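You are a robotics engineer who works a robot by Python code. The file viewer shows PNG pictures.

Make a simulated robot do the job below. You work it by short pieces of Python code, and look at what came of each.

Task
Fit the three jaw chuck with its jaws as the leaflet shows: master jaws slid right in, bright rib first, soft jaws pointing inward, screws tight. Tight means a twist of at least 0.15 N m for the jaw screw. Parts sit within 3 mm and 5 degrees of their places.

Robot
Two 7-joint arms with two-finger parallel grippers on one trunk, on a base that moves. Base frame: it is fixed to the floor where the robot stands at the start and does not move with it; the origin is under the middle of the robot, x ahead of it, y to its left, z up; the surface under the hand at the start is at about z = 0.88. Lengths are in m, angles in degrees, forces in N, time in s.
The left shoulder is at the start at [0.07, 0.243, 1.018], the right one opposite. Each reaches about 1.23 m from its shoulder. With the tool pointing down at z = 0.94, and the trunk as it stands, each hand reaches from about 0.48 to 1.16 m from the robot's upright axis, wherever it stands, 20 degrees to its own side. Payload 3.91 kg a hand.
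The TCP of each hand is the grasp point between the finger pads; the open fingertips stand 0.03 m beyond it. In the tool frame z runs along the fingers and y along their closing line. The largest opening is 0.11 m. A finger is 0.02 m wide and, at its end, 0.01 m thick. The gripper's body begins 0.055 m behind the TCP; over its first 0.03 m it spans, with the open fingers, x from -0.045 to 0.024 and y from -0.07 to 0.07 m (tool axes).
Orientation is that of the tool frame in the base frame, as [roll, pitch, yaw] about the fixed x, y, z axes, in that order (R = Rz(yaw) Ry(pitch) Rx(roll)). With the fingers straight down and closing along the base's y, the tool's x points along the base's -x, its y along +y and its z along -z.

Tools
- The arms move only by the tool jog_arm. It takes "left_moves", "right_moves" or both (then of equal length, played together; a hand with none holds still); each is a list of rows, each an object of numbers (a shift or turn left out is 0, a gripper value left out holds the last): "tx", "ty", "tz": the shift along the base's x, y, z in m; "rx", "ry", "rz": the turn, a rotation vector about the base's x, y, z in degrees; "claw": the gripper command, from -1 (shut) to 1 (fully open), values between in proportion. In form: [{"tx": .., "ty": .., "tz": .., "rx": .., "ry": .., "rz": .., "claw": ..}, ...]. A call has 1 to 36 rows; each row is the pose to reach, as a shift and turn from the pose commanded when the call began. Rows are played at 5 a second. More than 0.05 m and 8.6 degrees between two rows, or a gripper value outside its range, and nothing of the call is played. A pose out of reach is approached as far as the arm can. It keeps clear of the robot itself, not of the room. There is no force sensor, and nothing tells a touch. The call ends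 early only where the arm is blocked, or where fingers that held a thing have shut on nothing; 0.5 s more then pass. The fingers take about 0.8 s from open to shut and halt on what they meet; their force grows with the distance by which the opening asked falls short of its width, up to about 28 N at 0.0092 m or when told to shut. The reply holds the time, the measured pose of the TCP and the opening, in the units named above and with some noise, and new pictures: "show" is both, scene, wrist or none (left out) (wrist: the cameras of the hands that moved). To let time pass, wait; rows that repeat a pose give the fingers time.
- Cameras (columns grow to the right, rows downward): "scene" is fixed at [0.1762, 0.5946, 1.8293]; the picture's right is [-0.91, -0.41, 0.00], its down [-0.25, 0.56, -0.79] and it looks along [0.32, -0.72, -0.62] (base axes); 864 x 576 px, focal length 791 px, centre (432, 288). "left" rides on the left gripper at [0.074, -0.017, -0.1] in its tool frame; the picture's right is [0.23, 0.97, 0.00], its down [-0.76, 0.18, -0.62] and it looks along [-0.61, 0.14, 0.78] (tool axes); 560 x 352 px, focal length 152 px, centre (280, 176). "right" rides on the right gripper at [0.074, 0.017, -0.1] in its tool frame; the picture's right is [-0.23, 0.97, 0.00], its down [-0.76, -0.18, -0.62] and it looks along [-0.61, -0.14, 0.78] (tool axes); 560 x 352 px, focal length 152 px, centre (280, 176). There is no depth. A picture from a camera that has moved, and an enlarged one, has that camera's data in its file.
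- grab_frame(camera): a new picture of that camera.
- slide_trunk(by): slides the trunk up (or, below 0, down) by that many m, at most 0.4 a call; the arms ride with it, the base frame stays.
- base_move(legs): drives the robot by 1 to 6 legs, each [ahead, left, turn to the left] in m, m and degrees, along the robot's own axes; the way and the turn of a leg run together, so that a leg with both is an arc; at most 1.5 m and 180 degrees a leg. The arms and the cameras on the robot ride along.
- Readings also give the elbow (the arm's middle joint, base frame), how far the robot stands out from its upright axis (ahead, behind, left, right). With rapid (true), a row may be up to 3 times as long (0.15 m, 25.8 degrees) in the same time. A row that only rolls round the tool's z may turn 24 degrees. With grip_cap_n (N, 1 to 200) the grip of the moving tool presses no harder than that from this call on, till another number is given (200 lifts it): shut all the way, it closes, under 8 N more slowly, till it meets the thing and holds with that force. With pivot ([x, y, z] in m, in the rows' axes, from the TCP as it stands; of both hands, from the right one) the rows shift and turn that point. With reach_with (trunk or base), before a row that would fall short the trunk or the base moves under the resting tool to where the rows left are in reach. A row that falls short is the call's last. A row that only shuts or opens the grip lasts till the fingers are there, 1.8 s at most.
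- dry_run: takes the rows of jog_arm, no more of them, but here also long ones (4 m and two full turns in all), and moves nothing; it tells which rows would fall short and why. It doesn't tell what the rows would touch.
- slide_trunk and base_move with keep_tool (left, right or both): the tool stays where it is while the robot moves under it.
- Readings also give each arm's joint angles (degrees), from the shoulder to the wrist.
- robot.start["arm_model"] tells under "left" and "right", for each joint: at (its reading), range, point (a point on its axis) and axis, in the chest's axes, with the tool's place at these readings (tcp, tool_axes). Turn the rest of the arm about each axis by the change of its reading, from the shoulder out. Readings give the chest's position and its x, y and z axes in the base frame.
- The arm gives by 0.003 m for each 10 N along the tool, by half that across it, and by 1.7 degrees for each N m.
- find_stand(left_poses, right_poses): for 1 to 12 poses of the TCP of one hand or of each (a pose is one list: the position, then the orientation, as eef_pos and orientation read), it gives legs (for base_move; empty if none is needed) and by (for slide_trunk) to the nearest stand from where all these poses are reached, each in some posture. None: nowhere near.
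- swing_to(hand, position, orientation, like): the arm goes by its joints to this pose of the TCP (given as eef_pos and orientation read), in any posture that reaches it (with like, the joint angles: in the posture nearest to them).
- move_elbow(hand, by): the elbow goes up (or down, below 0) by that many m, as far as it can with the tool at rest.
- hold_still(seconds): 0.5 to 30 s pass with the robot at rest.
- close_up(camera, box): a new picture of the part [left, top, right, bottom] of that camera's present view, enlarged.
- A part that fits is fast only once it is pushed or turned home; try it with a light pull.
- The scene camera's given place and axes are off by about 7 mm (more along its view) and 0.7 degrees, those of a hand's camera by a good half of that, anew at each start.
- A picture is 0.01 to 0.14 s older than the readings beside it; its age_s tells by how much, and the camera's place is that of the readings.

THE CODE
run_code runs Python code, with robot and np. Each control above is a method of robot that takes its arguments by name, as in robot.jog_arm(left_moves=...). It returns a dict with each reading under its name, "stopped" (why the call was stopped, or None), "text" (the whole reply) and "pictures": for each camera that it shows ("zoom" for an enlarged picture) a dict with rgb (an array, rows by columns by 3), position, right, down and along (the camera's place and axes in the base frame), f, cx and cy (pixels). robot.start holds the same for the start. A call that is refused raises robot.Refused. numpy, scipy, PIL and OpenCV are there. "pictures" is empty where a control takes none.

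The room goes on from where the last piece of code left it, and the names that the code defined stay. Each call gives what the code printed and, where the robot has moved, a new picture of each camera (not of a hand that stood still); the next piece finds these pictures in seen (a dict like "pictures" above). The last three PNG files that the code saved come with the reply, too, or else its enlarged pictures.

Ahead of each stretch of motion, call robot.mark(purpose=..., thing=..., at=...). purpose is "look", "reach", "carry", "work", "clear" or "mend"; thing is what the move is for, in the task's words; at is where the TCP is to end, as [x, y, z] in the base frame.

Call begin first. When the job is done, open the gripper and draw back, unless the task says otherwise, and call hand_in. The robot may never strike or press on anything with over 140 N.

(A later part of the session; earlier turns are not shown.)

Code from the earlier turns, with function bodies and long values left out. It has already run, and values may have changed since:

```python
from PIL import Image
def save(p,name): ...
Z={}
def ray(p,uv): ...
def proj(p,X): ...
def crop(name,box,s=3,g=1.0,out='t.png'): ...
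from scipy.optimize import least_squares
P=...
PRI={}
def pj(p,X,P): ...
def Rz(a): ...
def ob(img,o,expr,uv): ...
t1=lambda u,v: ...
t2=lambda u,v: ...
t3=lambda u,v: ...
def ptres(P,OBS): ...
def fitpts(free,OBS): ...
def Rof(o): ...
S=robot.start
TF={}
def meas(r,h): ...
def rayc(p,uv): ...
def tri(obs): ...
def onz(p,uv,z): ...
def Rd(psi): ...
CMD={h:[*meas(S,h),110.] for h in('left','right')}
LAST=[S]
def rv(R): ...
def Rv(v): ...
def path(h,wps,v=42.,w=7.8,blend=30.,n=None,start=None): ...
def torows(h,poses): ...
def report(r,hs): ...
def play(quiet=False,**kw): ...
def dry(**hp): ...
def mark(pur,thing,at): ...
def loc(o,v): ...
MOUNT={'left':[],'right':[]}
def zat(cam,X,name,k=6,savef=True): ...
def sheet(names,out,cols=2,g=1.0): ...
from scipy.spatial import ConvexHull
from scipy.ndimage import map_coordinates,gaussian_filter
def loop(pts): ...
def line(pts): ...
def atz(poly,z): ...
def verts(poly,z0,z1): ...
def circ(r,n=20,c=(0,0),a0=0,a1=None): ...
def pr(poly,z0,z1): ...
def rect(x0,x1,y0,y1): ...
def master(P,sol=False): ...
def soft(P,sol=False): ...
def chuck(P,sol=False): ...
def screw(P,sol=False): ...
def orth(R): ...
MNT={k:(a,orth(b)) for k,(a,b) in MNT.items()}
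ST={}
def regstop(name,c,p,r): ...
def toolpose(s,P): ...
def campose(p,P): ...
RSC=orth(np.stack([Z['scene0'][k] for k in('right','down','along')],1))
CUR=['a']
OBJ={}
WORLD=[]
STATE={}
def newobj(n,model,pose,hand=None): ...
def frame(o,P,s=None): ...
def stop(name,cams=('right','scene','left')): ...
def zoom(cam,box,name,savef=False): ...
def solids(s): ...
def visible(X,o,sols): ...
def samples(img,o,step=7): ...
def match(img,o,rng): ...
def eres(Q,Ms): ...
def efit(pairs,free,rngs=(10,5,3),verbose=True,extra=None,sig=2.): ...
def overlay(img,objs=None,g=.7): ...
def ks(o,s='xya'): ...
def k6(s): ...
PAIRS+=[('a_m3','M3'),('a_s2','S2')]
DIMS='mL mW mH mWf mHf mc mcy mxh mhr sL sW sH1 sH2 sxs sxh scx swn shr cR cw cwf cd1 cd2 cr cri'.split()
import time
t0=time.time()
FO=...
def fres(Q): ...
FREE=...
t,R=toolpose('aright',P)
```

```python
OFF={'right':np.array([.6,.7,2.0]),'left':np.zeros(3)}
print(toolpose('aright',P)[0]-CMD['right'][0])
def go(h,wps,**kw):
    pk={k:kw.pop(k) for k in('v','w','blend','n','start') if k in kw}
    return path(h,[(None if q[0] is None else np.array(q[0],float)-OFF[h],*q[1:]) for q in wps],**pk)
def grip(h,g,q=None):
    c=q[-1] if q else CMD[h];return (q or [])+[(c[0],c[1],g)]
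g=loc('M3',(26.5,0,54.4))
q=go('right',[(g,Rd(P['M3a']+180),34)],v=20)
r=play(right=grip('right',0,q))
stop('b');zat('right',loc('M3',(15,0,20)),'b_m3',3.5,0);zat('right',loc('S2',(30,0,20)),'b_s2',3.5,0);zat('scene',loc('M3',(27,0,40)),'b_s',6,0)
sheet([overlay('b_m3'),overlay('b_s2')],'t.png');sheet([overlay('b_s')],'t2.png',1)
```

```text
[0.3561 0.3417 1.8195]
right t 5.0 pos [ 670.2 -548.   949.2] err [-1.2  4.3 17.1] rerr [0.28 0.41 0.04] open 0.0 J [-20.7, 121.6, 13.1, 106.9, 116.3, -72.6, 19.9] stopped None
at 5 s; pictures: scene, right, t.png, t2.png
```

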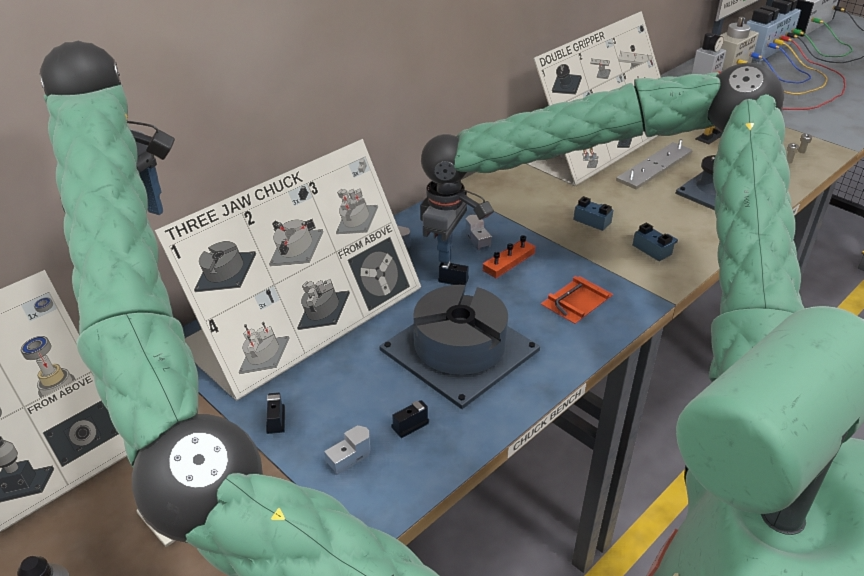

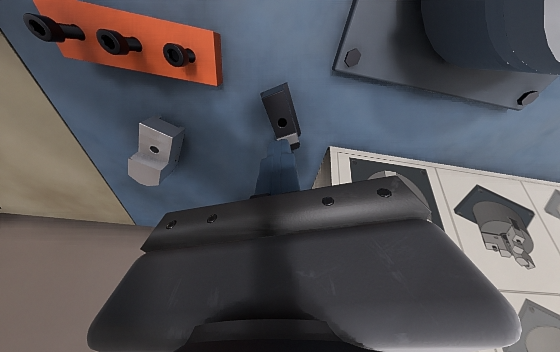

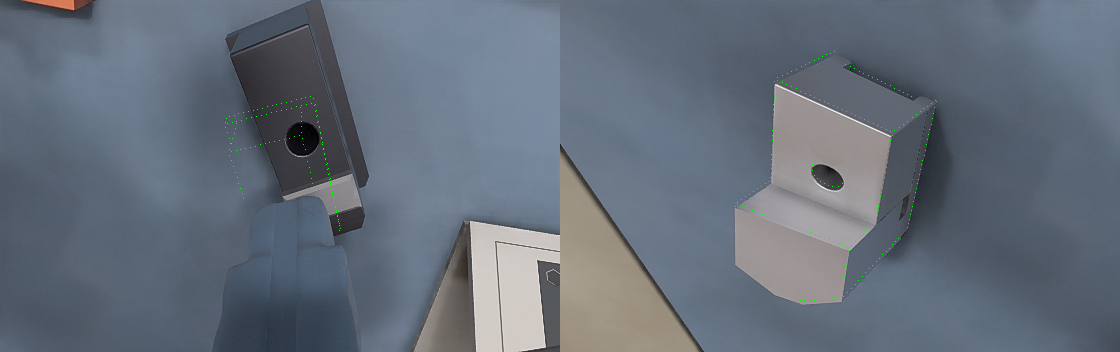

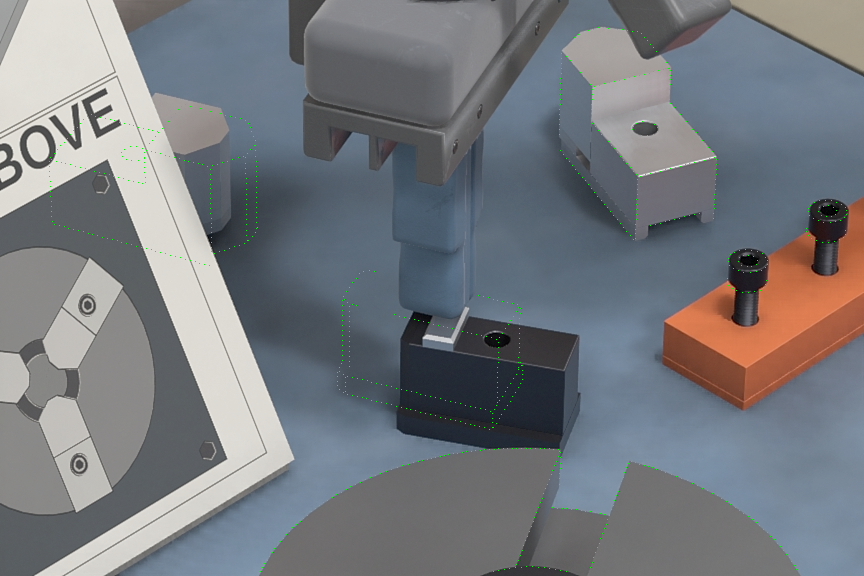

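```python
print(r['text']);print([(a.round(1),round(c,1)) for a,b,c in q])
print(ST['bright']['t'],ST['bright']['read'])
print(onz('b_s',(497,339),P['zt']+33.7),onz('b_s',(572,352),P['zt']+33.7))
zoom('scene',[340,110,520,290],'b_w',1)
```

```text
time_s: 5.0
left_eef_pos: [0.9205, -0.0427, 1.2513]
left_orientation: [179.8, -0.1, -180.0]
left_opening: 0.1099
left_joint angles: [112.0, 4.6, -77.0, 45.7, -83.8, 115.3, -135.1]
left_elbow: [0.5705, 0.2522, 1.2293]
right_eef_pos: [0.6702, -0.548, 0.9492]
right_orientation: [179.7, -0.4, -177.7]
right_opening: 0.0
right_joint angles: [-20.7, 121.6, 13.1, 106.9, 116.3, -72.6, 19.9]
right_elbow: [0.2088, -0.7012, 1.2762]
right joints allow a turn about the tool's z of: [170.0, -190.0]
trunk travel left (down, up): [-0.463, 0.477]
robot x, y, heading: [0.0003, -0.0005, 0.0]
stands out: [0.988, 0.27, 0.342, 0.797]
chest position: [0.0061, -0.0015, 1.017]
chest axes: [[1.0, -0.0001, -0.0062], [0.0001, 1.0, 0.0016], [0.0062, -0.0016, 1.0]]
[(array([ 672.1, -551. ,  975.7]), np.float64(45.0)), (array([ 671.9, -551.3,  964.3]), np.float64(42.1)), (array([ 671.6, -551.8,  947.2]), np.float64(37.8)), (array([ 671.4, -552.2,  935.8]), np.float64(34.9)), (array([ 671.4, -552.3,  932.1]), np.float64(34.0))]
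[ 670.2592 -549.4992  948.4112] (array([ 670.2, -548. ,  949.2]), array([[-0.9992, -0.0401, -0.0072],
       [-0.0401,  0.9992,  0.005 ],
       [ 0.007 ,  0.0052, -1.    ]]))
[ 645.71 -542.76  913.44] [ 621.13 -546.21  913.44]
at 5 s; pictures: b_w.png
```

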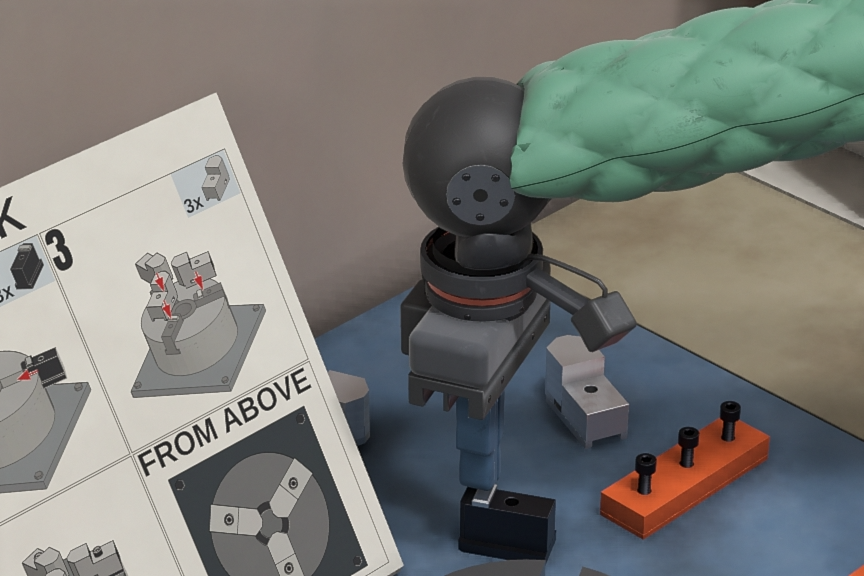

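```python
def replace(old,new,s=None):
    WORLD[WORLD.index(old)]=new;STATE[CUR[0]]=list(WORLD)
newobj('M3b',master,(621,-546,P['zt'],8,0,0));replace('M3','M3b')
efit([('b_s2','S2')],k6('bright_'),(8,4,3))
print(tri([('b_s',(497,339)),('b_m3',(303,139))]))
efit([('b_s','M3b'),('b_m3','M3b')],ks('M3b','xyzauv'),(20,12,8,4,3))
print(toolpose('bright',P))
sheet([overlay('b_m3'),overlay('b_s2')],'t.png');sheet([overlay('b_s')],'t2.png',1)
```

```text
bright_0=-0.57±0.27, bright_1=0.18±0.27, bright_2=-0.42±0.35, bright_3=0.10±0.11, bright_4=0.07±0.13, bright_5=-0.13±0.10
[('b_s2', 'S2', 174, 0.16)]
(array([ 645.37, -542.17,  913.89]), [0.11, 0.11])
M3bx=620.69±0.12, M3by=-545.82±0.13, M3bz=879.79±0.19, M3ba=8.18±0.22, M3bu=0.07±0.28, M3bv=0.30±0.28
[('b_s', 'M3b', 121, 0.3), ('b_m3', 'M3b', 147, 0.16)]
(array([ 669.6843, -549.3224,  947.9883]), array([[-0.9992, -0.0395, -0.0071],
       [-0.0396,  0.9992,  0.0057],
       [ 0.0068,  0.006 , -1.    ]]))
at 5 s; pictures: t.png, t2.png
```

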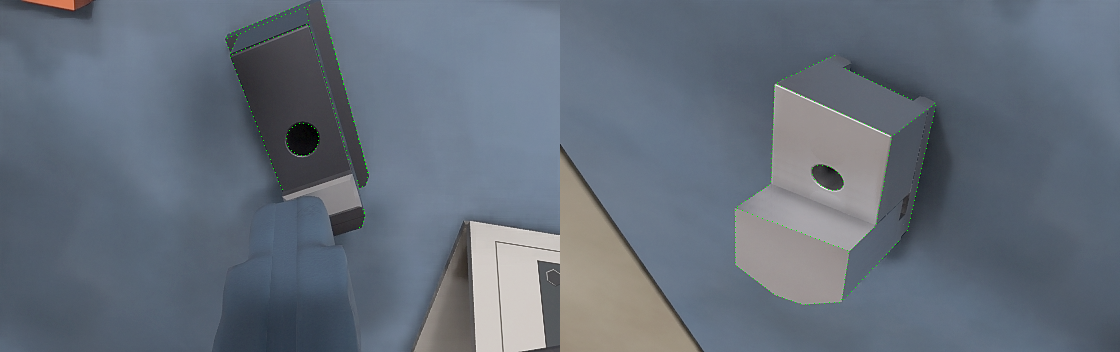

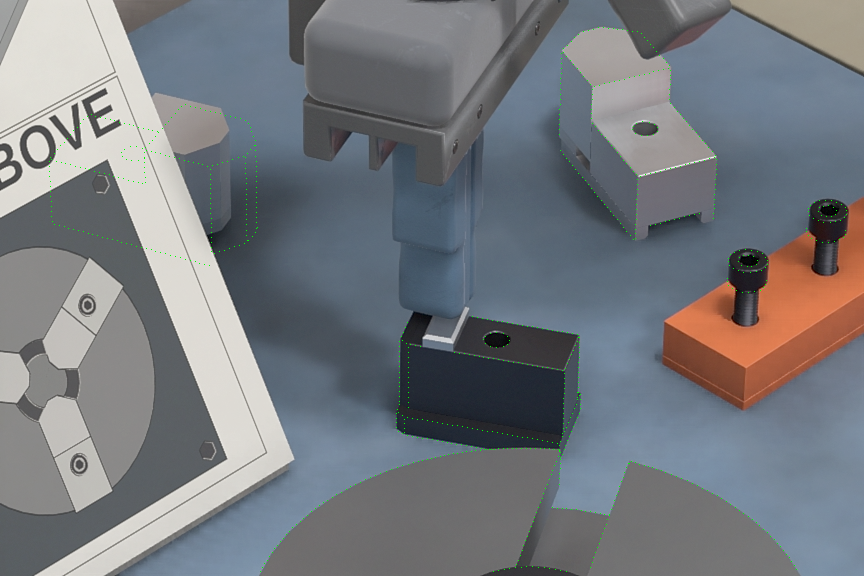

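```python
for k in 'zuv':P.pop('M3b'+k)
g=loc('M3b',(26.5,0,54.4));mark('mend','master jaw',g)
c=CMD['right'][0]+OFF['right']
q=go('right',[(c+[0,0,24],None,0),(c+[-4,1,32],None,6),(g+[0,0,26],Rd(P['M3ba']+180),46)],v=14,blend=8)
r=play(right=q)
stop('c');zat('right',loc('M3b',(25,0,20)),'c_m3',4,0);zat('right',loc('S2',(30,0,20)),'c_s2',4,0);zat('scene',loc('M3b',(27,0,40)),'c_s',6,0)
efit([('c_s2','S2'),('c_m3','M3b'),('c_s','M3b')],k6('cright_')+ks('M3b'),(10,5,3))
def rel(h,o):
    t,R=toolpose(CUR[0]+h,P);a,B=frame(o,P);print('tcp in',o,(B.T@(t-a)).round(2),'off',(t-CMD[h][0]).round(2),'roff',rv(R@CMD[h][1].T).round(2),'read-est',(ST[CUR[0]+h]['read'][0]-t).round(2))
rel('right','M3b')
sheet([overlay('c_m3'),overlay('c_s2')],'t.png')
```

```text
right t 6.8 pos [ 645.9 -542.1  960.4] err [-0.4  0.7  2.3] rerr [-0.1  -0.01  0.02] open 45.8 J [-15.7, 119.6, 11.9, 110.9, 114.6, -74.9, 16.9] stopped None
cright_0=-0.77±0.20, cright_1=0.23±0.19, cright_2=-0.92±0.25, cright_3=0.06±0.09, cright_4=0.04±0.12, cright_5=-0.06±0.06, M3bx=621.72±0.10, M3by=-547.09±0.16, M3ba=7.45±0.22
[('c_s2', 'S2', 176, 0.14), ('c_m3', 'M3b', 160, 0.39), ('c_s', 'M3b', 115, 0.16)]
tcp in M3b [24.05  2.34 81.13] off [-1.06  1.1   2.73] roff [-0.01  0.05 -0.19] read-est [ 0.64 -0.45 -0.48]
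at 7 s; pictures: scene, right, t.png
```

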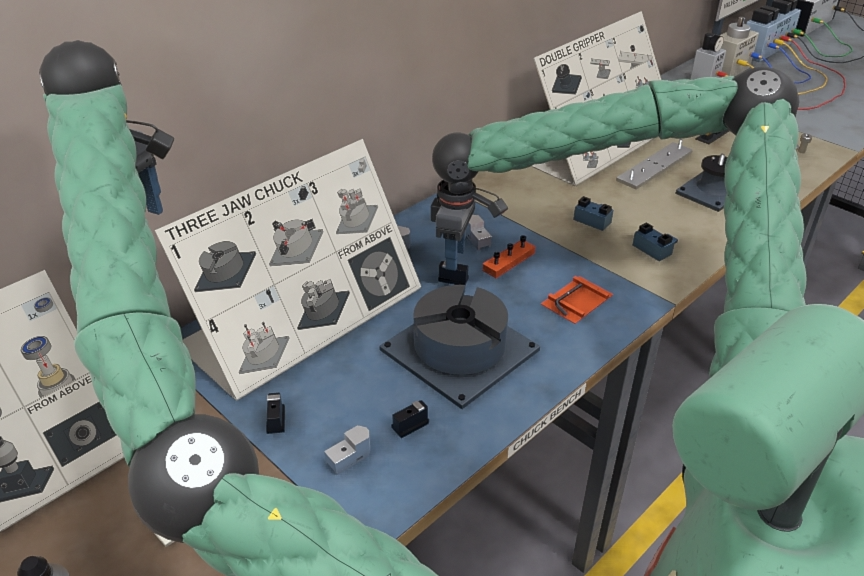

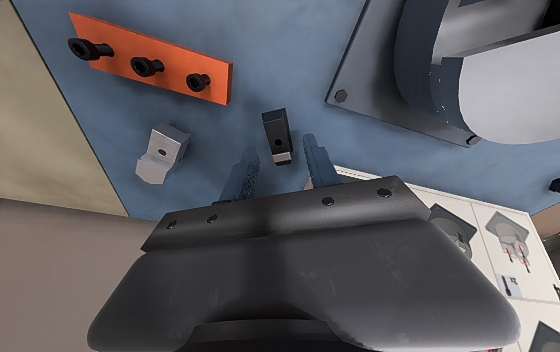

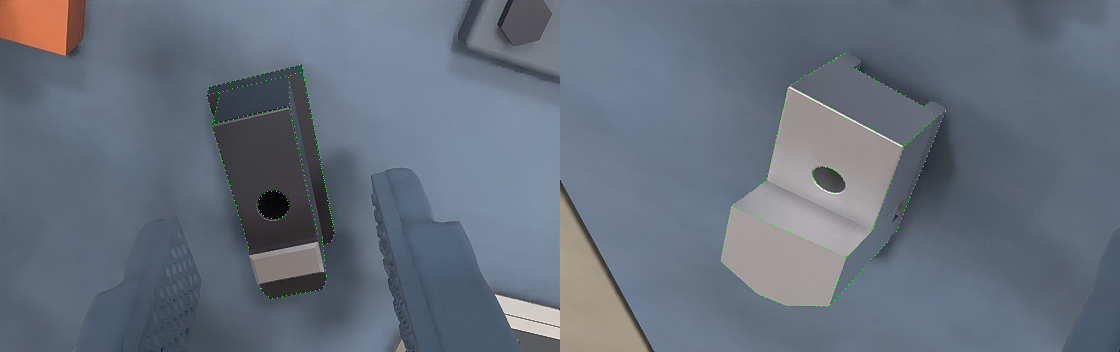

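```python
zoom('right',[420,0,560,88],'c_ch',0);zoom('right',[420,60,560,148],'c_ch2',0)
OFF['right']=np.array([-.4,.7,2.3])
def dev(h):return meas(LAST[0],h)[0]-CMD[h][0]-OFF[h]
g=loc('M3b',(26.5,0,54.6));mark('reach','master jaw',g)
r=play(right=go('right',[(g,Rd(P['M3ba']+180),40)],v=16))
assert np.linalg.norm(dev('right'))<2.5
r=play(right=grip('right',0))
stop('d');zat('right',loc('M3b',(15,0,20)),'d_m3',3.5,0);zat('right',loc('S2',(30,0,20)),'d_s2',3.5,0);zat('scene',loc('M3b',(27,0,40)),'d_s',6,0)
newobj('M3c',master,(P['M3bx'],P['M3by'],P['zt'],P['M3ba'],0,0));replace('M3b','M3c')
efit([('d_s2','S2'),('d_m3','M3c'),('d_s','M3c')],k6('dright_')+ks('M3c','xyzauv'),(10,5,3));rel('right','M3c')
sheet([overlay('d_m3'),overlay('d_s2')],'t.png');sheet([overlay('d_s')],'t2.png',1)
```

```text
right t 8.2 pos [ 648.1 -542.9  933.9] err [-0.3  1.5  1.9] rerr [0.06 0.31 0.35] open 40.0 J [-17.9, 119.2, 11.6, 111.1, 113.4, -72.9, 17.4] stopped None
right t 9.0 pos [ 648.1 -543.4  933.9] err [-0.3  1.   1.9] rerr [ 0.06  0.31 -0.15] open 19.9 J [-17.8, 119.2, 11.6, 111.0, 113.5, -72.9, 17.8] stopped None
dright_0=-0.35±0.19, dright_1=0.13±0.27, dright_2=-0.40±0.32, dright_3=0.05±0.10, dright_4=0.05±0.12, dright_5=-0.10±0.06, M3cx=621.61±0.17, M3cy=-546.75±0.30, M3cz=879.86±0.31, M3ca=7.30±0.35, M3cu=-0.19±0.38, M3cv=0.24±0.28
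[('d_s2', 'S2', 175, 0.17), ('d_m3', 'M3c', 105, 0.24), ('d_s', 'M3c', 113, 0.16)]
tcp in M3c [25.9  -0.22 54.35] off [-0.87  0.89  2.05] roff [ 0.16  0.27 -0.21] read-est [ 0.57  0.07 -0.2 ]
at 9 s; pictures: scene, right, t.png, t2.png
```

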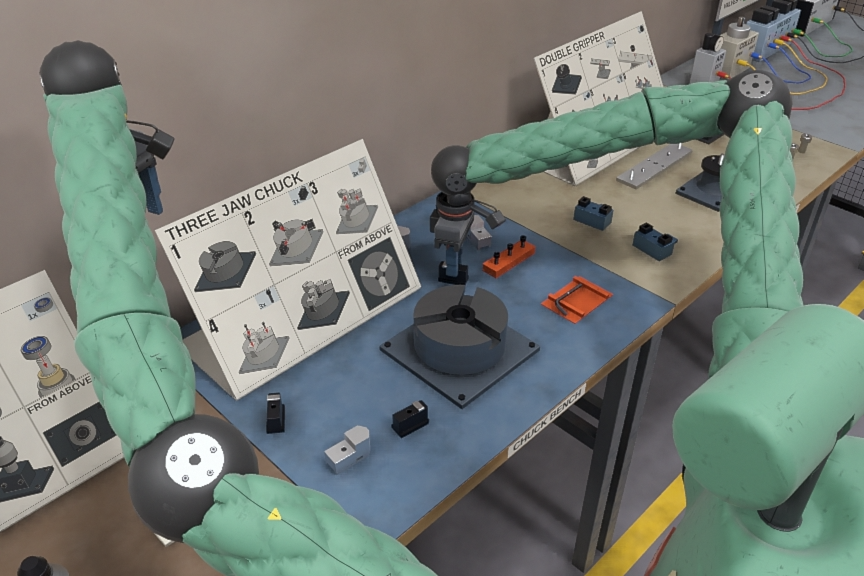

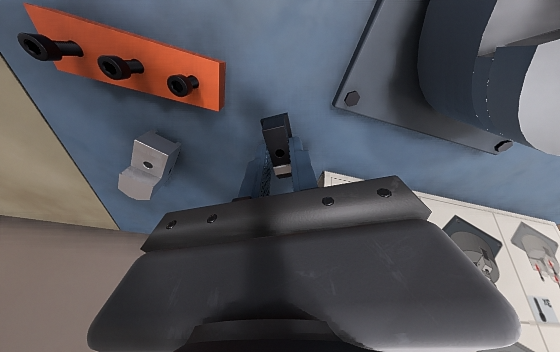

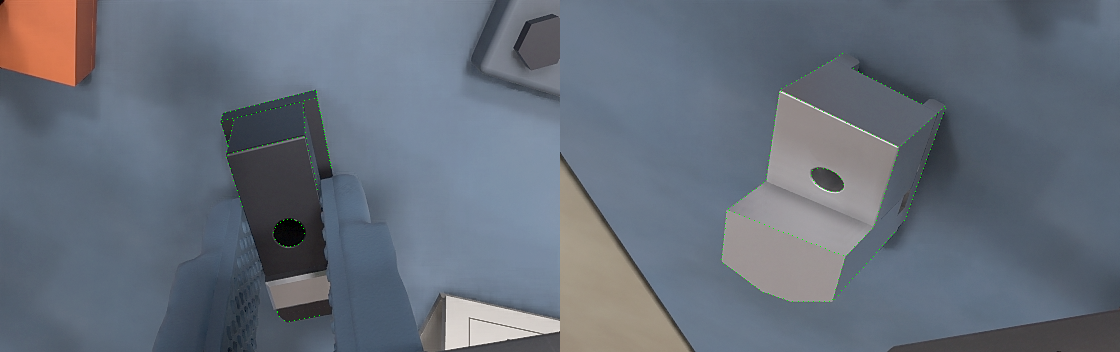

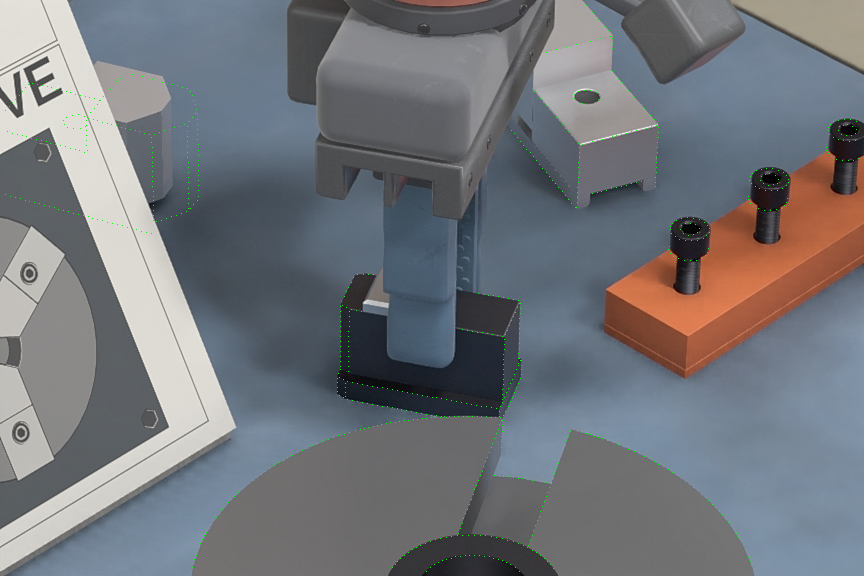

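```python
DG=np.diag([1.,-1,-1])
def split(R):
    a=np.degrees(np.arctan2(R[1,0]-R[0,1],R[0,0]+R[1,1]));u=rv(Rz(-a)@R);return a,u[0],u[1]
def attach(o,n,h):
    t,R=frame(o,P);T,RT=toolpose(CUR[0]+h,P);newobj(n,OBJ[o][0],(*(RT.T@(t-T)),*split(DG@RT.T@R)),h);WORLD[WORLD.index(o)]=n
def detach(o,n):
    t,R=frame(o,P);newobj(n,OBJ[o][0],(*t,*split(R)));WORLD[WORLD.index(o)]=n
def tcpfor(o,t,R):
    ti=np.array([P[o+k] for k in'xyz']);Ri=DG@Rz(P[o+'a'])@Rv([P[o+'u'],P[o+'v'],0]);RT=R@Ri.T;return t-RT@ti,RT
def slot(k,r,z,y=0):return loc(f'C{k}',(r,y,z)),Rz(P['ca']+120*k+180)
def inslot(o,k,pts=((0,0,0),(55,0,0))):
    t,R=frame(o,P);a,B=frame(f'C{k}',P);print(o,'in slot',k,[(B.T@(t+R@np.array(v,float)-a)).round(2) for v in pts],'rot',rv(B.T@R@Rz(180)).round(2))
attach('M3c','H1','right')
T,RT=tcpfor('H1',*slot(1,143,-21.2));c=CMD['right'][0]+OFF['right']
mark('carry','master jaw',tcpfor('H1',*slot(1,80,-21.7))[0])
T2,_=tcpfor('H1',*slot(1,165,-17))
q=go('right',[(c+[0,0,62],Rd(195)),(T2,Rd(272)),(T,RT)],v=25,blend=25);dry(right=q)
r=play(right=q)
stop('e');zat('right',loc('H1',(15,0,20)),'e_m',3.5,0);zat('scene',loc('H1',(55,0,20)),'e_s',6,0)
zoom('right',[130,110,290,210],'e_c1');zoom('right',[280,100,440,200],'e_c2')
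sheet([overlay('e_m'),overlay('eright'),overlay('e_c1'),overlay('e_c2')],'t.png');sheet([overlay('e_s')],'t2.png',1)
```

```text
16 every row is in reach
right t 12.7 pos [ 578.7 -476.9  995.2] err [0.2 0.6 0.8] rerr [-0.1   0.01  0.1 ] open 19.9 J [-12.9, 110.8, 22.2, 121.3, 111.3, -86.6, -62.1] stopped None
at 13 s; pictures: scene, right, t.png, t2.png
```

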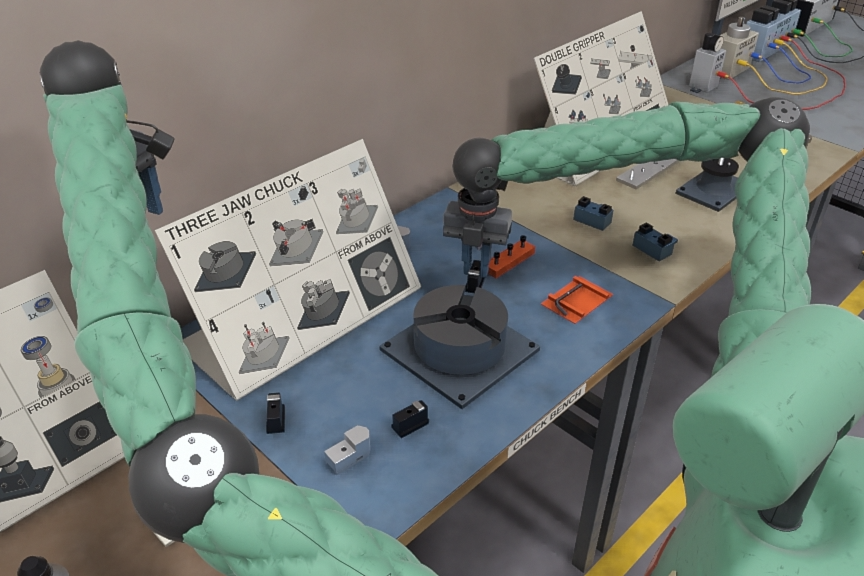

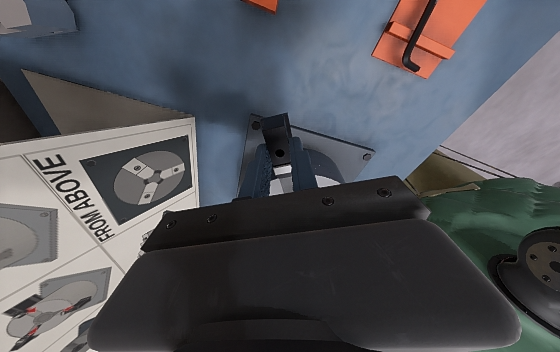

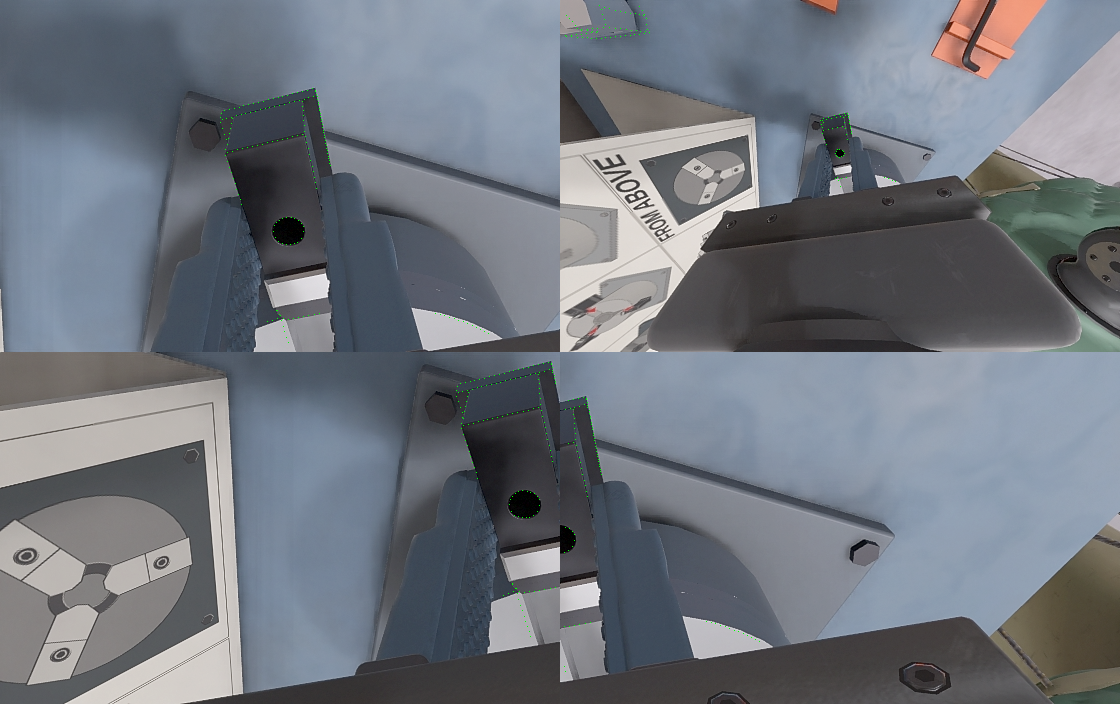

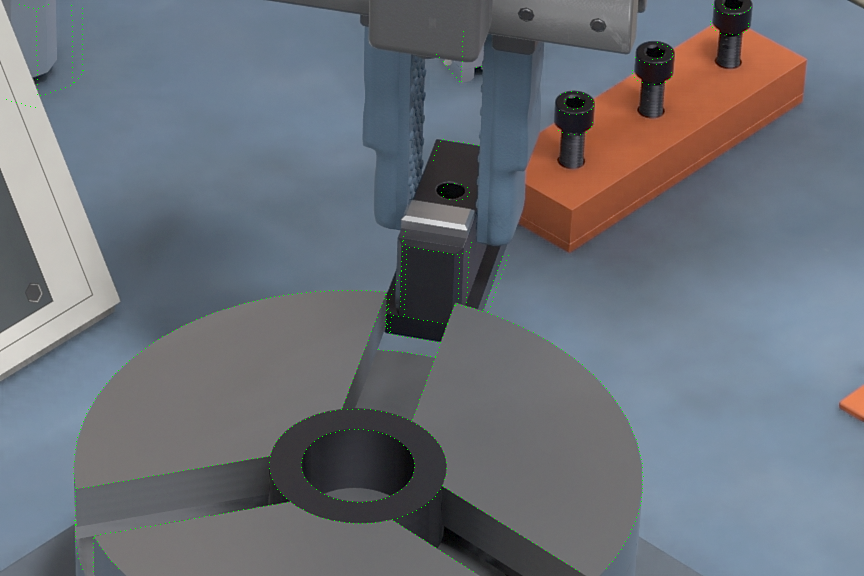

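```python
P['bR']=6.4
def bolt(P,sol=False):
    if sol:return [pr(circ(P['bR'],6),-5,0)]
    return loop(atz(circ(P['bR'],6),0))
b1=onz('s_left2',(731,217),895);t,R=frame('c',P);v=R.T@(b1-t);print(v)
for i in range(4):
    x=t+R@Rz(90*i)@v;newobj(f'N{i}',bolt,(*x,P['ca']));WORLD.append(f'N{i}')
    for s in STATE:STATE[s].append(f'N{i}')
zoom('right',[0,0,112,70],'e_s3');zoom('right',[360,0,490,82],'e_key');zoom('right',[240,150,333,209],'e_c3');zoom('right',[300,135,393,194],'e_c4')
zoom('scene',[370,310,514,406],'e_sb1');zoom('scene',[430,310,574,406],'e_sb2')
sheet([overlay('e_s3'),overlay('e_key'),overlay('e_c3'),overlay('e_c4'),overlay('a_pl'),overlay('r_chuck')],'t.png');sheet([overlay('e_sb2')],'t2.png',1)
```

```text
[ 88.1757 -88.1357 -68.552 ]
at 13 s; pictures: t.png, t2.png
```

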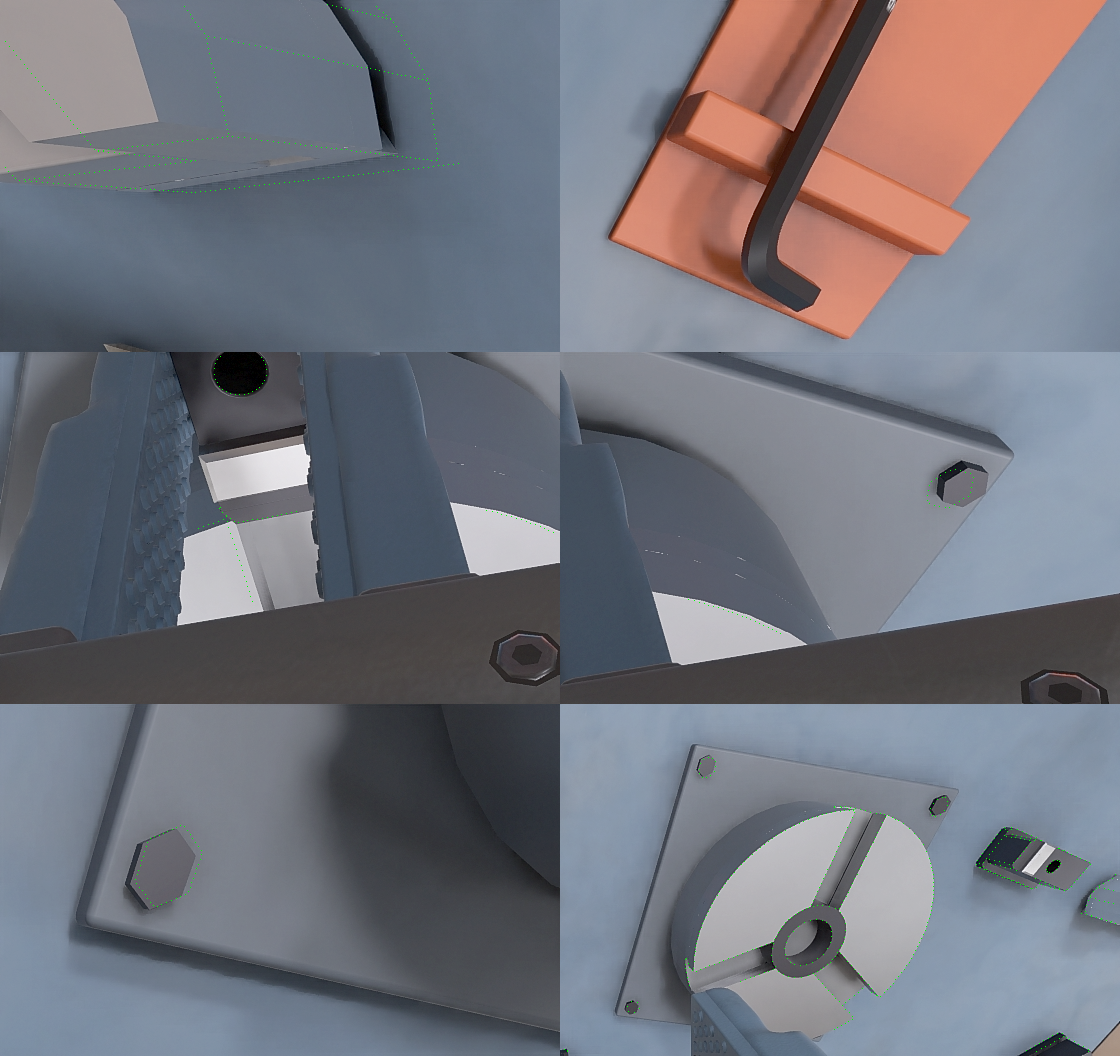

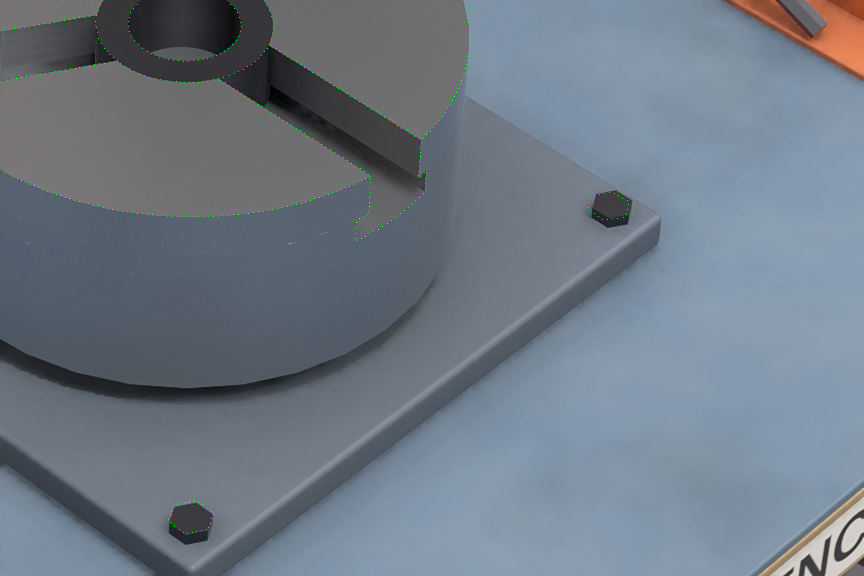

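```python
for i in range(4):
    WORLD.remove(f'N{i}')
    for s in STATE:STATE[s].remove(f'N{i}')
P.update(bD=88.,bZ=-68.,bH=4.,mr0=37.,mr1=47.,mrh=4.,mrc=1.2)
def plate(P,sol=False):
    hx=[circ(P['bR'],6,(a*P['bD'],b*P['bD'])) for a in(1,-1) for b in(1,-1)]
    if sol:return [pr(h,P['bZ']-P['bH'],P['bZ']) for h in hx]
    return np.vstack([e for h in hx for e in(loop(atz(h,P['bZ'])),loop(atz(h,P['bZ']-P['bH'])),verts(h,P['bZ']-P['bH'],P['bZ']))])
OBJ['C0']=(plate,None);WORLD.append('C0')
for s in STATE:STATE[s].append('C0')
def master2(P,sol=False):
    c=P['mrc'];H=P['mH'];a=rect(P['mr0'],P['mr1'],-10,10);b=rect(P['mr0']+c,P['mr1']-c,-10+c,10-c)
    if sol:return master(P,True)[:2]+[np.vstack([pr(a,H-1,H+P['mrh']-c),atz(b,H+P['mrh'])])]
    return np.vstack([master(P),loop(atz(a,H+P['mrh']-c)),loop(atz(b,H+P['mrh']))])
for o in OBJ:
    if OBJ[o][0] is master:OBJ[o]=(master2,OBJ[o][1])
efit([('s_left2','M1'),('s_left','M2'),('s_scr','M3'),('a_m3','M3'),('c_m3','M3b')],['mr0','mr1','mrh','mrc'],(3,2))
efit([('e_sb2','C0'),('e_sb1','C0'),('r_chuck','C0'),('r_scr2','C0')],['bD','bZ','bH','bR'],(4,2))
E=[('e_m','H1'),('e_s','H1'),('e_m','C0'),('e_c4','C0'),('e_c3','c'),('e_c4','c'),('e_c3','H1')]
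efit(E,k6('eright_')+ks('H1','xyzauv')+['right0','right1','right2'],(16,10,5,3))
PAIRS+=[('e_sb2','C0'),('e_sb1','C0'),('r_chuck','C0'),('r_scr2','C0'),('a_pl','C0'),('c_m3','C0'),('c_s2','S2'),('c_m3','M3b'),('c_s','M3b'),('d_s2','S2'),('d_m3','M3c'),('d_s','M3c'),('d_m3','C0'),('e_s','c')]+E
FREE+=['bD','bZ']+k6('cright_')+k6('dright_')+k6('eright_')+ks('M3b')+ks('M3c','xyzauv')+ks('H1','xyzauv')
efit(PAIRS,FREE,(10,5,3),extra=fres);inslot('H1',1);rel('right','C1')
sheet([overlay('e_m'),overlay('a_pl'),overlay('e_c3'),overlay('e_c4')],'t.png');sheet([overlay('e_s')],'t2.png',1)
```

```text
mr0=36.87±0.12, mr1=47.04±0.14, mrh=4.28±0.15, mrc=1.07±0.08
[('s_left2', 'M1', 248, 0.21), ('s_left', 'M2', 267, 0.17), ('s_scr', 'M3', 178, 0.2), ('a_m3', 'M3', 279, 0.29), ('c_m3', 'M3b', 216, 0.39)]
bD=88.98±0.08, bZ=-67.96±0.14, bH=3.82±0.25, bR=6.23±0.09
[('e_sb2', 'C0', 56, 0.2), ('e_sb1', 'C0', 53, 0.15), ('r_chuck', 'C0', 45, 0.15), ('r_scr2', 'C0', 22, 0.2)]
eright_0=0.07±0.49, eright_1=0.16±0.49, eright_2=0.17±0.49, eright_3=0.03±0.11, eright_4=-0.02±0.08, eright_5=-0.10±0.07, H1x=26.22±0.53, H1y=-1.70±0.51, H1z=54.96±0.52, H1a=-179.91±0.18, H1u=-0.40±0.23, H1v=-0.43±0.23, right0=-0.72±0.50, right1=4.48±0.51, right2=-1.90±0.57
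[('e_m', 'H1', 151, 0.15), ('e_s', 'H1', 165, 0.15), ('e_m', 'C0', 22, 0.11), ('e_c4', 'C0', 34, 0.14), ('e_c3', 'c', 24, 0.15), ('e_c4', 'c', 15, 0.1), ('e_c3', 'H1', 96, 0.21)]
zt=880.10±0.62, cx=559.51±0.31, cy=-361.34±0.25, cz=963.95±0.61, ca=159.01±0.06, fw=9.68±0.10, fy=1.14±0.17, fz=30.17±0.48, M1x=577.24±0.45, M1y=-145.40±0.30, M1a=-120.48±0.22, M2x=749.21±0.52, M2y=-68.04±0.34, M2a=-58.45±0.16, M3x=645.38±0.28, M3y=-552.75±0.27, M3a=2.16±0.16, S1x=635.07±0.52, S1y=-42.06±0.31, S1a=-117.18±0.18, S2x=630.98±0.31, S2y=-666.83±0.29, S2a=-42.41±0.11, scene0=-8.85±1.10, scene1=-1.83±0.75, scene2=7.73±0.70, scene3=-0.24±0.03, scene4=0.16±0.04, scene5=0.03±0.04, right0=1.00±0.25, right1=4.98±0.41, right2=-2.94±0.53, right3=0.00±0.09, right4=-0.35±0.08, right5=0.21±0.07, left0=-4.21±0.65, left1=0.34±0.65, left2=-0.54±0.75, left3=0.02±0.21, left4=-0.13±0.21, left5=-0.05±0.15, 0right_0=-0.42±0.30, 0right_1=-0.30±0.34, 0right_2=0.00±0.29, 0right_3=-0.07±0.08, 0right_4=0.05±0.09, 0right_5=-0.12±0.07, 0left_0=0.57±0.41, 0left_1=0.13±0.40, 0left_2=0.56±0.41, 0left_3=-0.04±0.15, 0left_4=-0.04±0.15, 0left_5=0.05±0.15, aright_0=-0.44±0.27, aright_1=-0.20±0.27, aright_2=0.53±0.26, aright_3=0.06±0.09, aright_4=0.04±0.11, aright_5=-0.13±0.07, bD=89.00±0.07, bZ=-68.02±0.12, cright_0=-0.83±0.27, cright_1=0.15±0.27, cright_2=-0.69±0.27, cright_3=0.01±0.10, cright_4=0.02±0.12, cright_5=-0.04±0.08, dright_0=-0.39±0.25, dright_1=0.12±0.26, dright_2=-0.06±0.28, dright_3=0.00±0.10, dright_4=0.05±0.12, dright_5=-0.11±0.07, eright_0=1.40±0.29, eright_1=0.08±0.34, eright_2=-0.28±0.30, eright_3=-0.01±0.12, eright_4=-0.08±0.10, eright_5=-0.09±0.09, M3bx=621.61±0.29, M3by=-547.24±0.28, M3ba=7.34±0.20, M3cx=621.45±0.31, M3cy=-546.83±0.30, M3cz=880.35±0.65, M3ca=7.19±0.30, M3cu=-0.33±0.34, M3cv=0.30±0.26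, H1x=26.06±0.27, H1y=-0.12±0.18, H1z=54.05±0.64, H1a=-180.08±0.19, H1u=-0.42±0.24, H1v=-0.39±0.26
[('s_chuck', 'c', 514, 0.2), ('r_chuck2', 'c', 349, 0.13), ('s_left2', 'M1', 249, 0.19), ('s_left', 'M2', 268, 0.16), ('s_left', 'S1', 227, 0.16), ('s_scr', 'M3', 180, 0.26), ('s_scr', 'S2', 134, 0.27), ('r_scr2', 'M3', 132, 0.14), ('r_scr2', 'S2', 93, 0.12), ('r_left', 'M1', 125, 0.17), ('r_left', 'M2', 91, 0.28), ('r_left', 'S1', 78, 0.25), ('a_m3', 'M3', 281, 0.32), ('a_s2', 'S2', 220, 0.16), ('e_sb2', 'C0', 56, 0.21), ('e_sb1', 'C0', 54, 0.14), ('r_chuck', 'C0', 46, 0.13), ('r_scr2', 'C0', 22, 0.12), ('a_pl', 'C0', 52, 0.17), ('c_m3', 'C0', 26, 0.16), ('c_s2', 'S2', 176, 0.13), ('c_m3', 'M3b', 219, 0.32), ('c_s', 'M3b', 126, 0.18), ('d_s2', 'S2', 174, 0.17), ('d_m3', 'M3c', 142, 0.18), ('d_s', 'M3c', 125, 0.19), ('d_m3', 'C0', 30, 0.17), ('e_s', 'c', 379, 0.18), ('e_m', 'H1', 146, 0.2), ('e_s', 'H1', 166, 0.15), ('e_m', 'C0', 22, 0.08), ('e_c4', 'C0', 34, 0.11), ('e_c3', 'c', 28, 0.16), ('e_c4', 'c', 16, 0.21), ('e_c3', 'H1', 97, 0.3)]
H1 in slot 1 [array([142.34,  -0.  , -22.44]), array([ 87.34,   0.09, -22.03])] rot [ 0.06  0.42 -0.09]
tcp in C1 [116.31   0.23  31.62] off [-0.59  1.27  1.17] roff [ 0.04 -0.01 -0.01] read-est [ 0.76 -0.72 -0.37]
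at 13 s; pictures: t.png, t2.png
```

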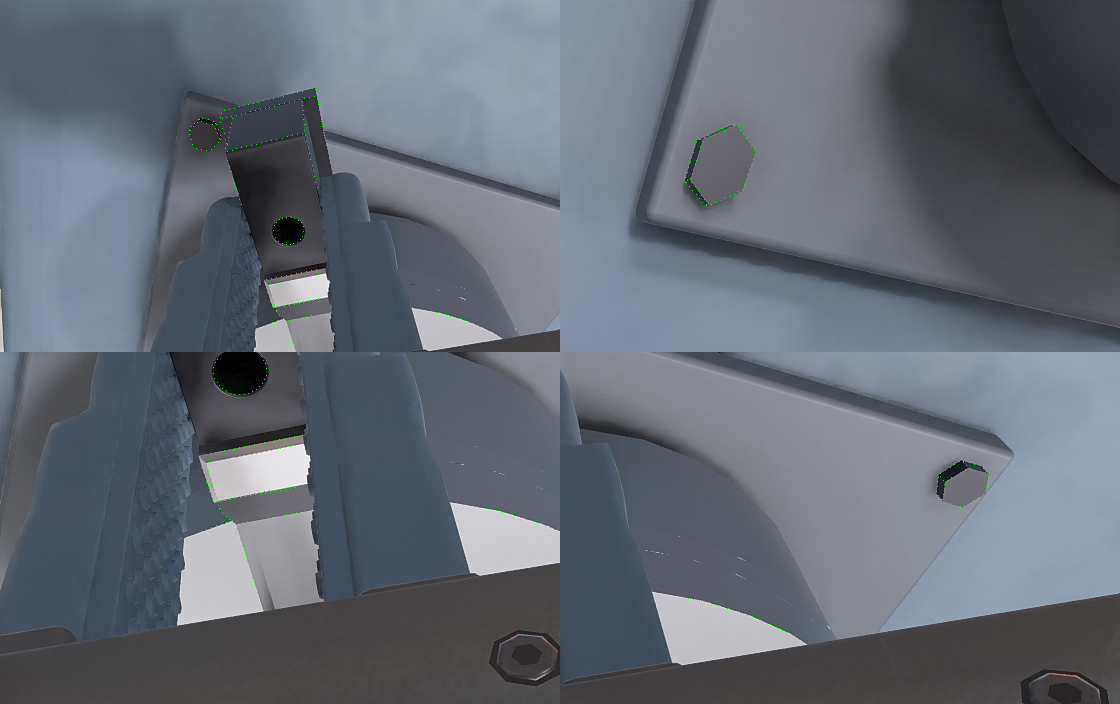

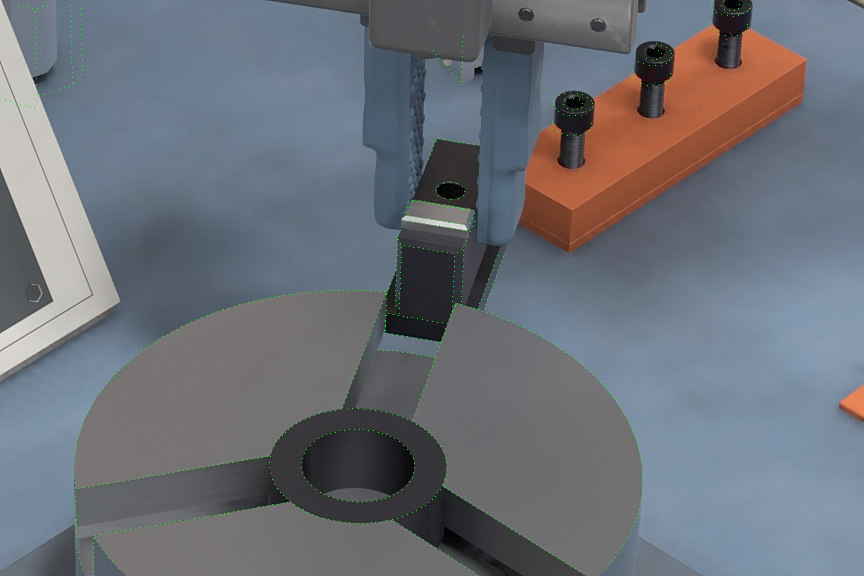

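```python
def objw(h,o,tR):
    T,RT=tcpfor(o,*tR);t,R=toolpose(CUR[0]+h,P);c=ST[CUR[0]+h]['cmd'];return c[0]+T-t,RT@R.T@c[1]
def inview(cam,X,m=8):
    p=Z['cur'+cam];H,W=p['rgb'].shape[:2];u=pj(p,X,P);o,R=campose(p,P)
    return (X-o)@R[:,2]>10 and m<u[0]<W-m and m<u[1]<H-m and visible(np.array([X],float),o,solids(CUR[0]))[0]
def look(name,o,h='right',fit='xyzauv',at=(15,0,20),sat=(55,0,20),more=(),rngs=(10,5,3),show=True,scene=True):
    stop(name);E=[];ims=[name+'_m',name+'_n']
    zat(h,loc(o,at),ims[0],3.5,0);zat(h,loc(o,(48,0,34)),ims[1],5,0)
    E+=[(i,x) for i in ims for x in(o,'c','C0',*more)]
    for j,(a,b) in enumerate([(1,1),(1,-1),(-1,1),(-1,-1)]):
        X=loc('c',(89*a,89*b,-67))
        if inview(h,X):n=f'{name}_b{j}';zat(h,X,n,5,0);ims.append(n);E+=[(n,'C0'),(n,'c')]
    zat('scene',loc(o,sat),name+'_s',6,0)
    if scene:E.append((name+'_s',o))
    for k in fit:PRI[o+k]=(P[o+k],.25 if k in'yau' else 1.)
    efit(E,k6(name+h+'_')+ks(o,fit),rngs)
    if show:sheet([overlay(i) for i in ims],'t.png');sheet([overlay(name+'_s')],'t2.png',1)
    return E
r=play(right=path('right',[objw('right','H1',slot(1,136,-21.68))],v=8))
E=look('f','H1',show=False);inslot('H1',1);rel('right','C1')
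```

```text
right t 13.6 pos [ 577.5 -470.   996.3] err [0.  0.8 1.3] rerr [ 0.15 -0.11  0.  ] open 19.9 J [-13.0, 111.5, 22.5, 121.9, 111.4, -86.2, -61.3] stopped None
fright_0=0.14±0.13, fright_1=-0.86±0.17, fright_2=-0.37±0.22, fright_3=-0.09±0.10, fright_4=-0.03±0.08, fright_5=-0.02±0.06, H1x=26.05±0.17, H1y=-0.09±0.10, H1z=54.06±0.23, H1a=-180.07±0.14, H1u=-0.44±0.16, H1v=-0.43±0.24
[('f_m', 'H1', 143, 0.17), ('f_m', 'c', 18, 0.09), ('f_m', 'C0', 23, 0.21), ('f_n', 'H1', 95, 0.26), ('f_n', 'c', 28, 0.13), ('f_b0', 'C0', 28, 0.09), ('f_b0', 'c', 20, 0.18), ('f_b2', 'C0', 32, 0.23), ('f_s', 'H1', 140, 0.17)]
H1 in slot 1 [array([135.61,  -0.18, -21.  ]), array([ 80.61,  -0.16, -20.99])] rot [ 0.17  0.01 -0.02]
tcp in C1 [109.17  -0.03  32.87] off [-0.93  1.64  1.86] roff [ 0.03 -0.17 -0.04] read-est [ 0.94 -0.84 -0.52]
at 14 s; pictures: scene, right, 093_zoom.png, 094_zoom.png, 095_zoom.png
```

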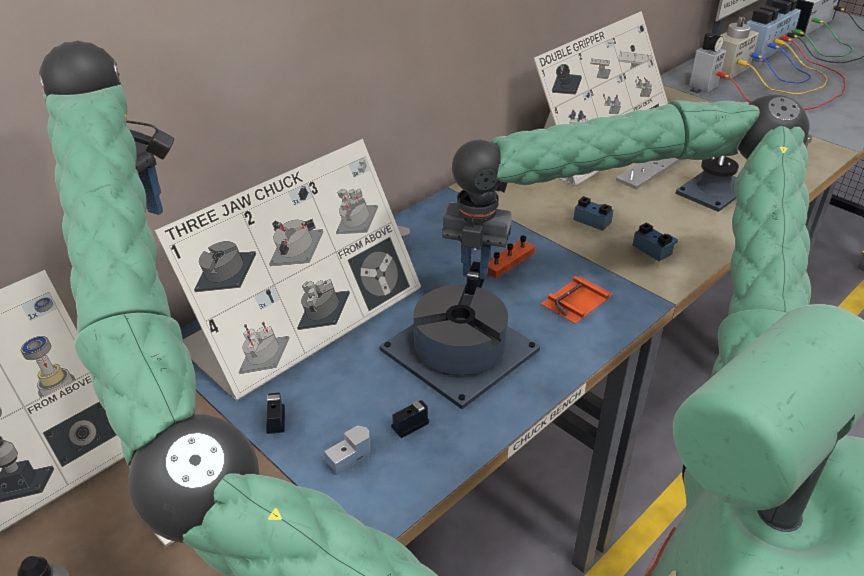

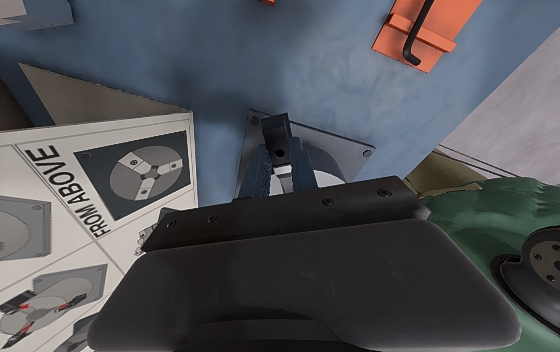

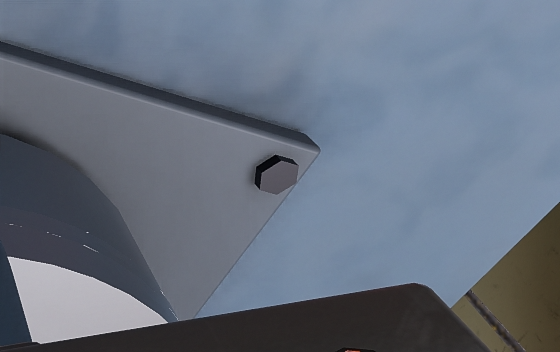

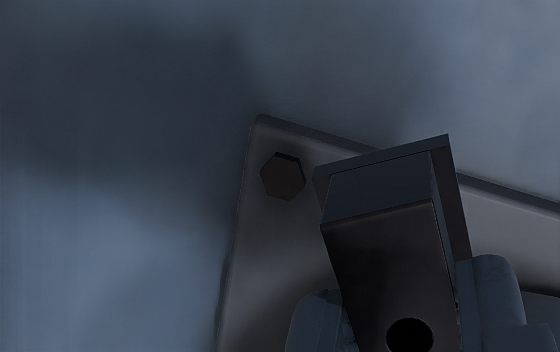

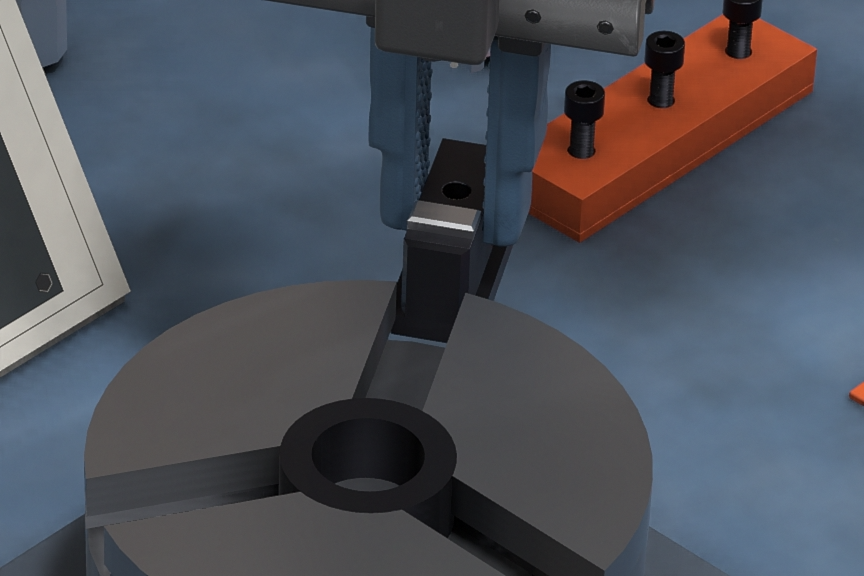

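```python
def direct(h,wps):return [(np.array(q[0],float),q[1],CMD[h][2] if len(q)<3 else q[2]) for q in wps]
mark('work','master jaw',tcpfor('H1',*slot(1,80,-21.7))[0])
r=play(right=direct('right',[objw('right','H1',slot(1,a,b)) for a,b in[(134.5,-21.2),(134.1,-21.8),(133,-22.0),(131,-21.9)]]))
E=look('g','H1');inslot('H1',1);rel('right','C1')
```

```text
right t 14.7 pos [ 577.1 -463.4  996.3] err [0.  2.8 2.2] rerr [ 0.08 -0.3  -0.02] open 19.9 J [-13.4, 112.0, 22.7, 122.1, 111.6, -85.7, -60.9] stopped None
gright_0=1.82±0.14, gright_1=-0.24±0.17, gright_2=-1.33±0.24, gright_3=0.01±0.10, gright_4=-0.20±0.08, gright_5=-0.06±0.07, H1x=25.90±0.19, H1y=-0.13±0.10, H1z=54.32±0.25, H1a=-180.15±0.14, H1u=-0.44±0.17, H1v=-0.39±0.27
[('g_m', 'H1', 146, 0.28), ('g_m', 'c', 20, 0.12), ('g_m', 'C0', 23, 0.15), ('g_n', 'H1', 96, 0.36), ('g_n', 'c', 28, 0.17), ('g_b0', 'C0', 30, 0.26), ('g_b0', 'c', 23, 0.29), ('g_b2', 'C0', 35, 0.15), ('g_s', 'H1', 138, 0.27)]
H1 in slot 1 [array([131.28,   0.63, -21.44]), array([ 76.28,   0.78, -21.6 ])] rot [ 0.25 -0.16 -0.15]
tcp in C1 [104.87   0.69  32.62] off [-0.49  1.38  2.52] roff [-0.05 -0.42 -0.11] read-est [ 0.5   1.4  -0.27]
at 15 s; pictures: scene, right, t.png, t2.png
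```

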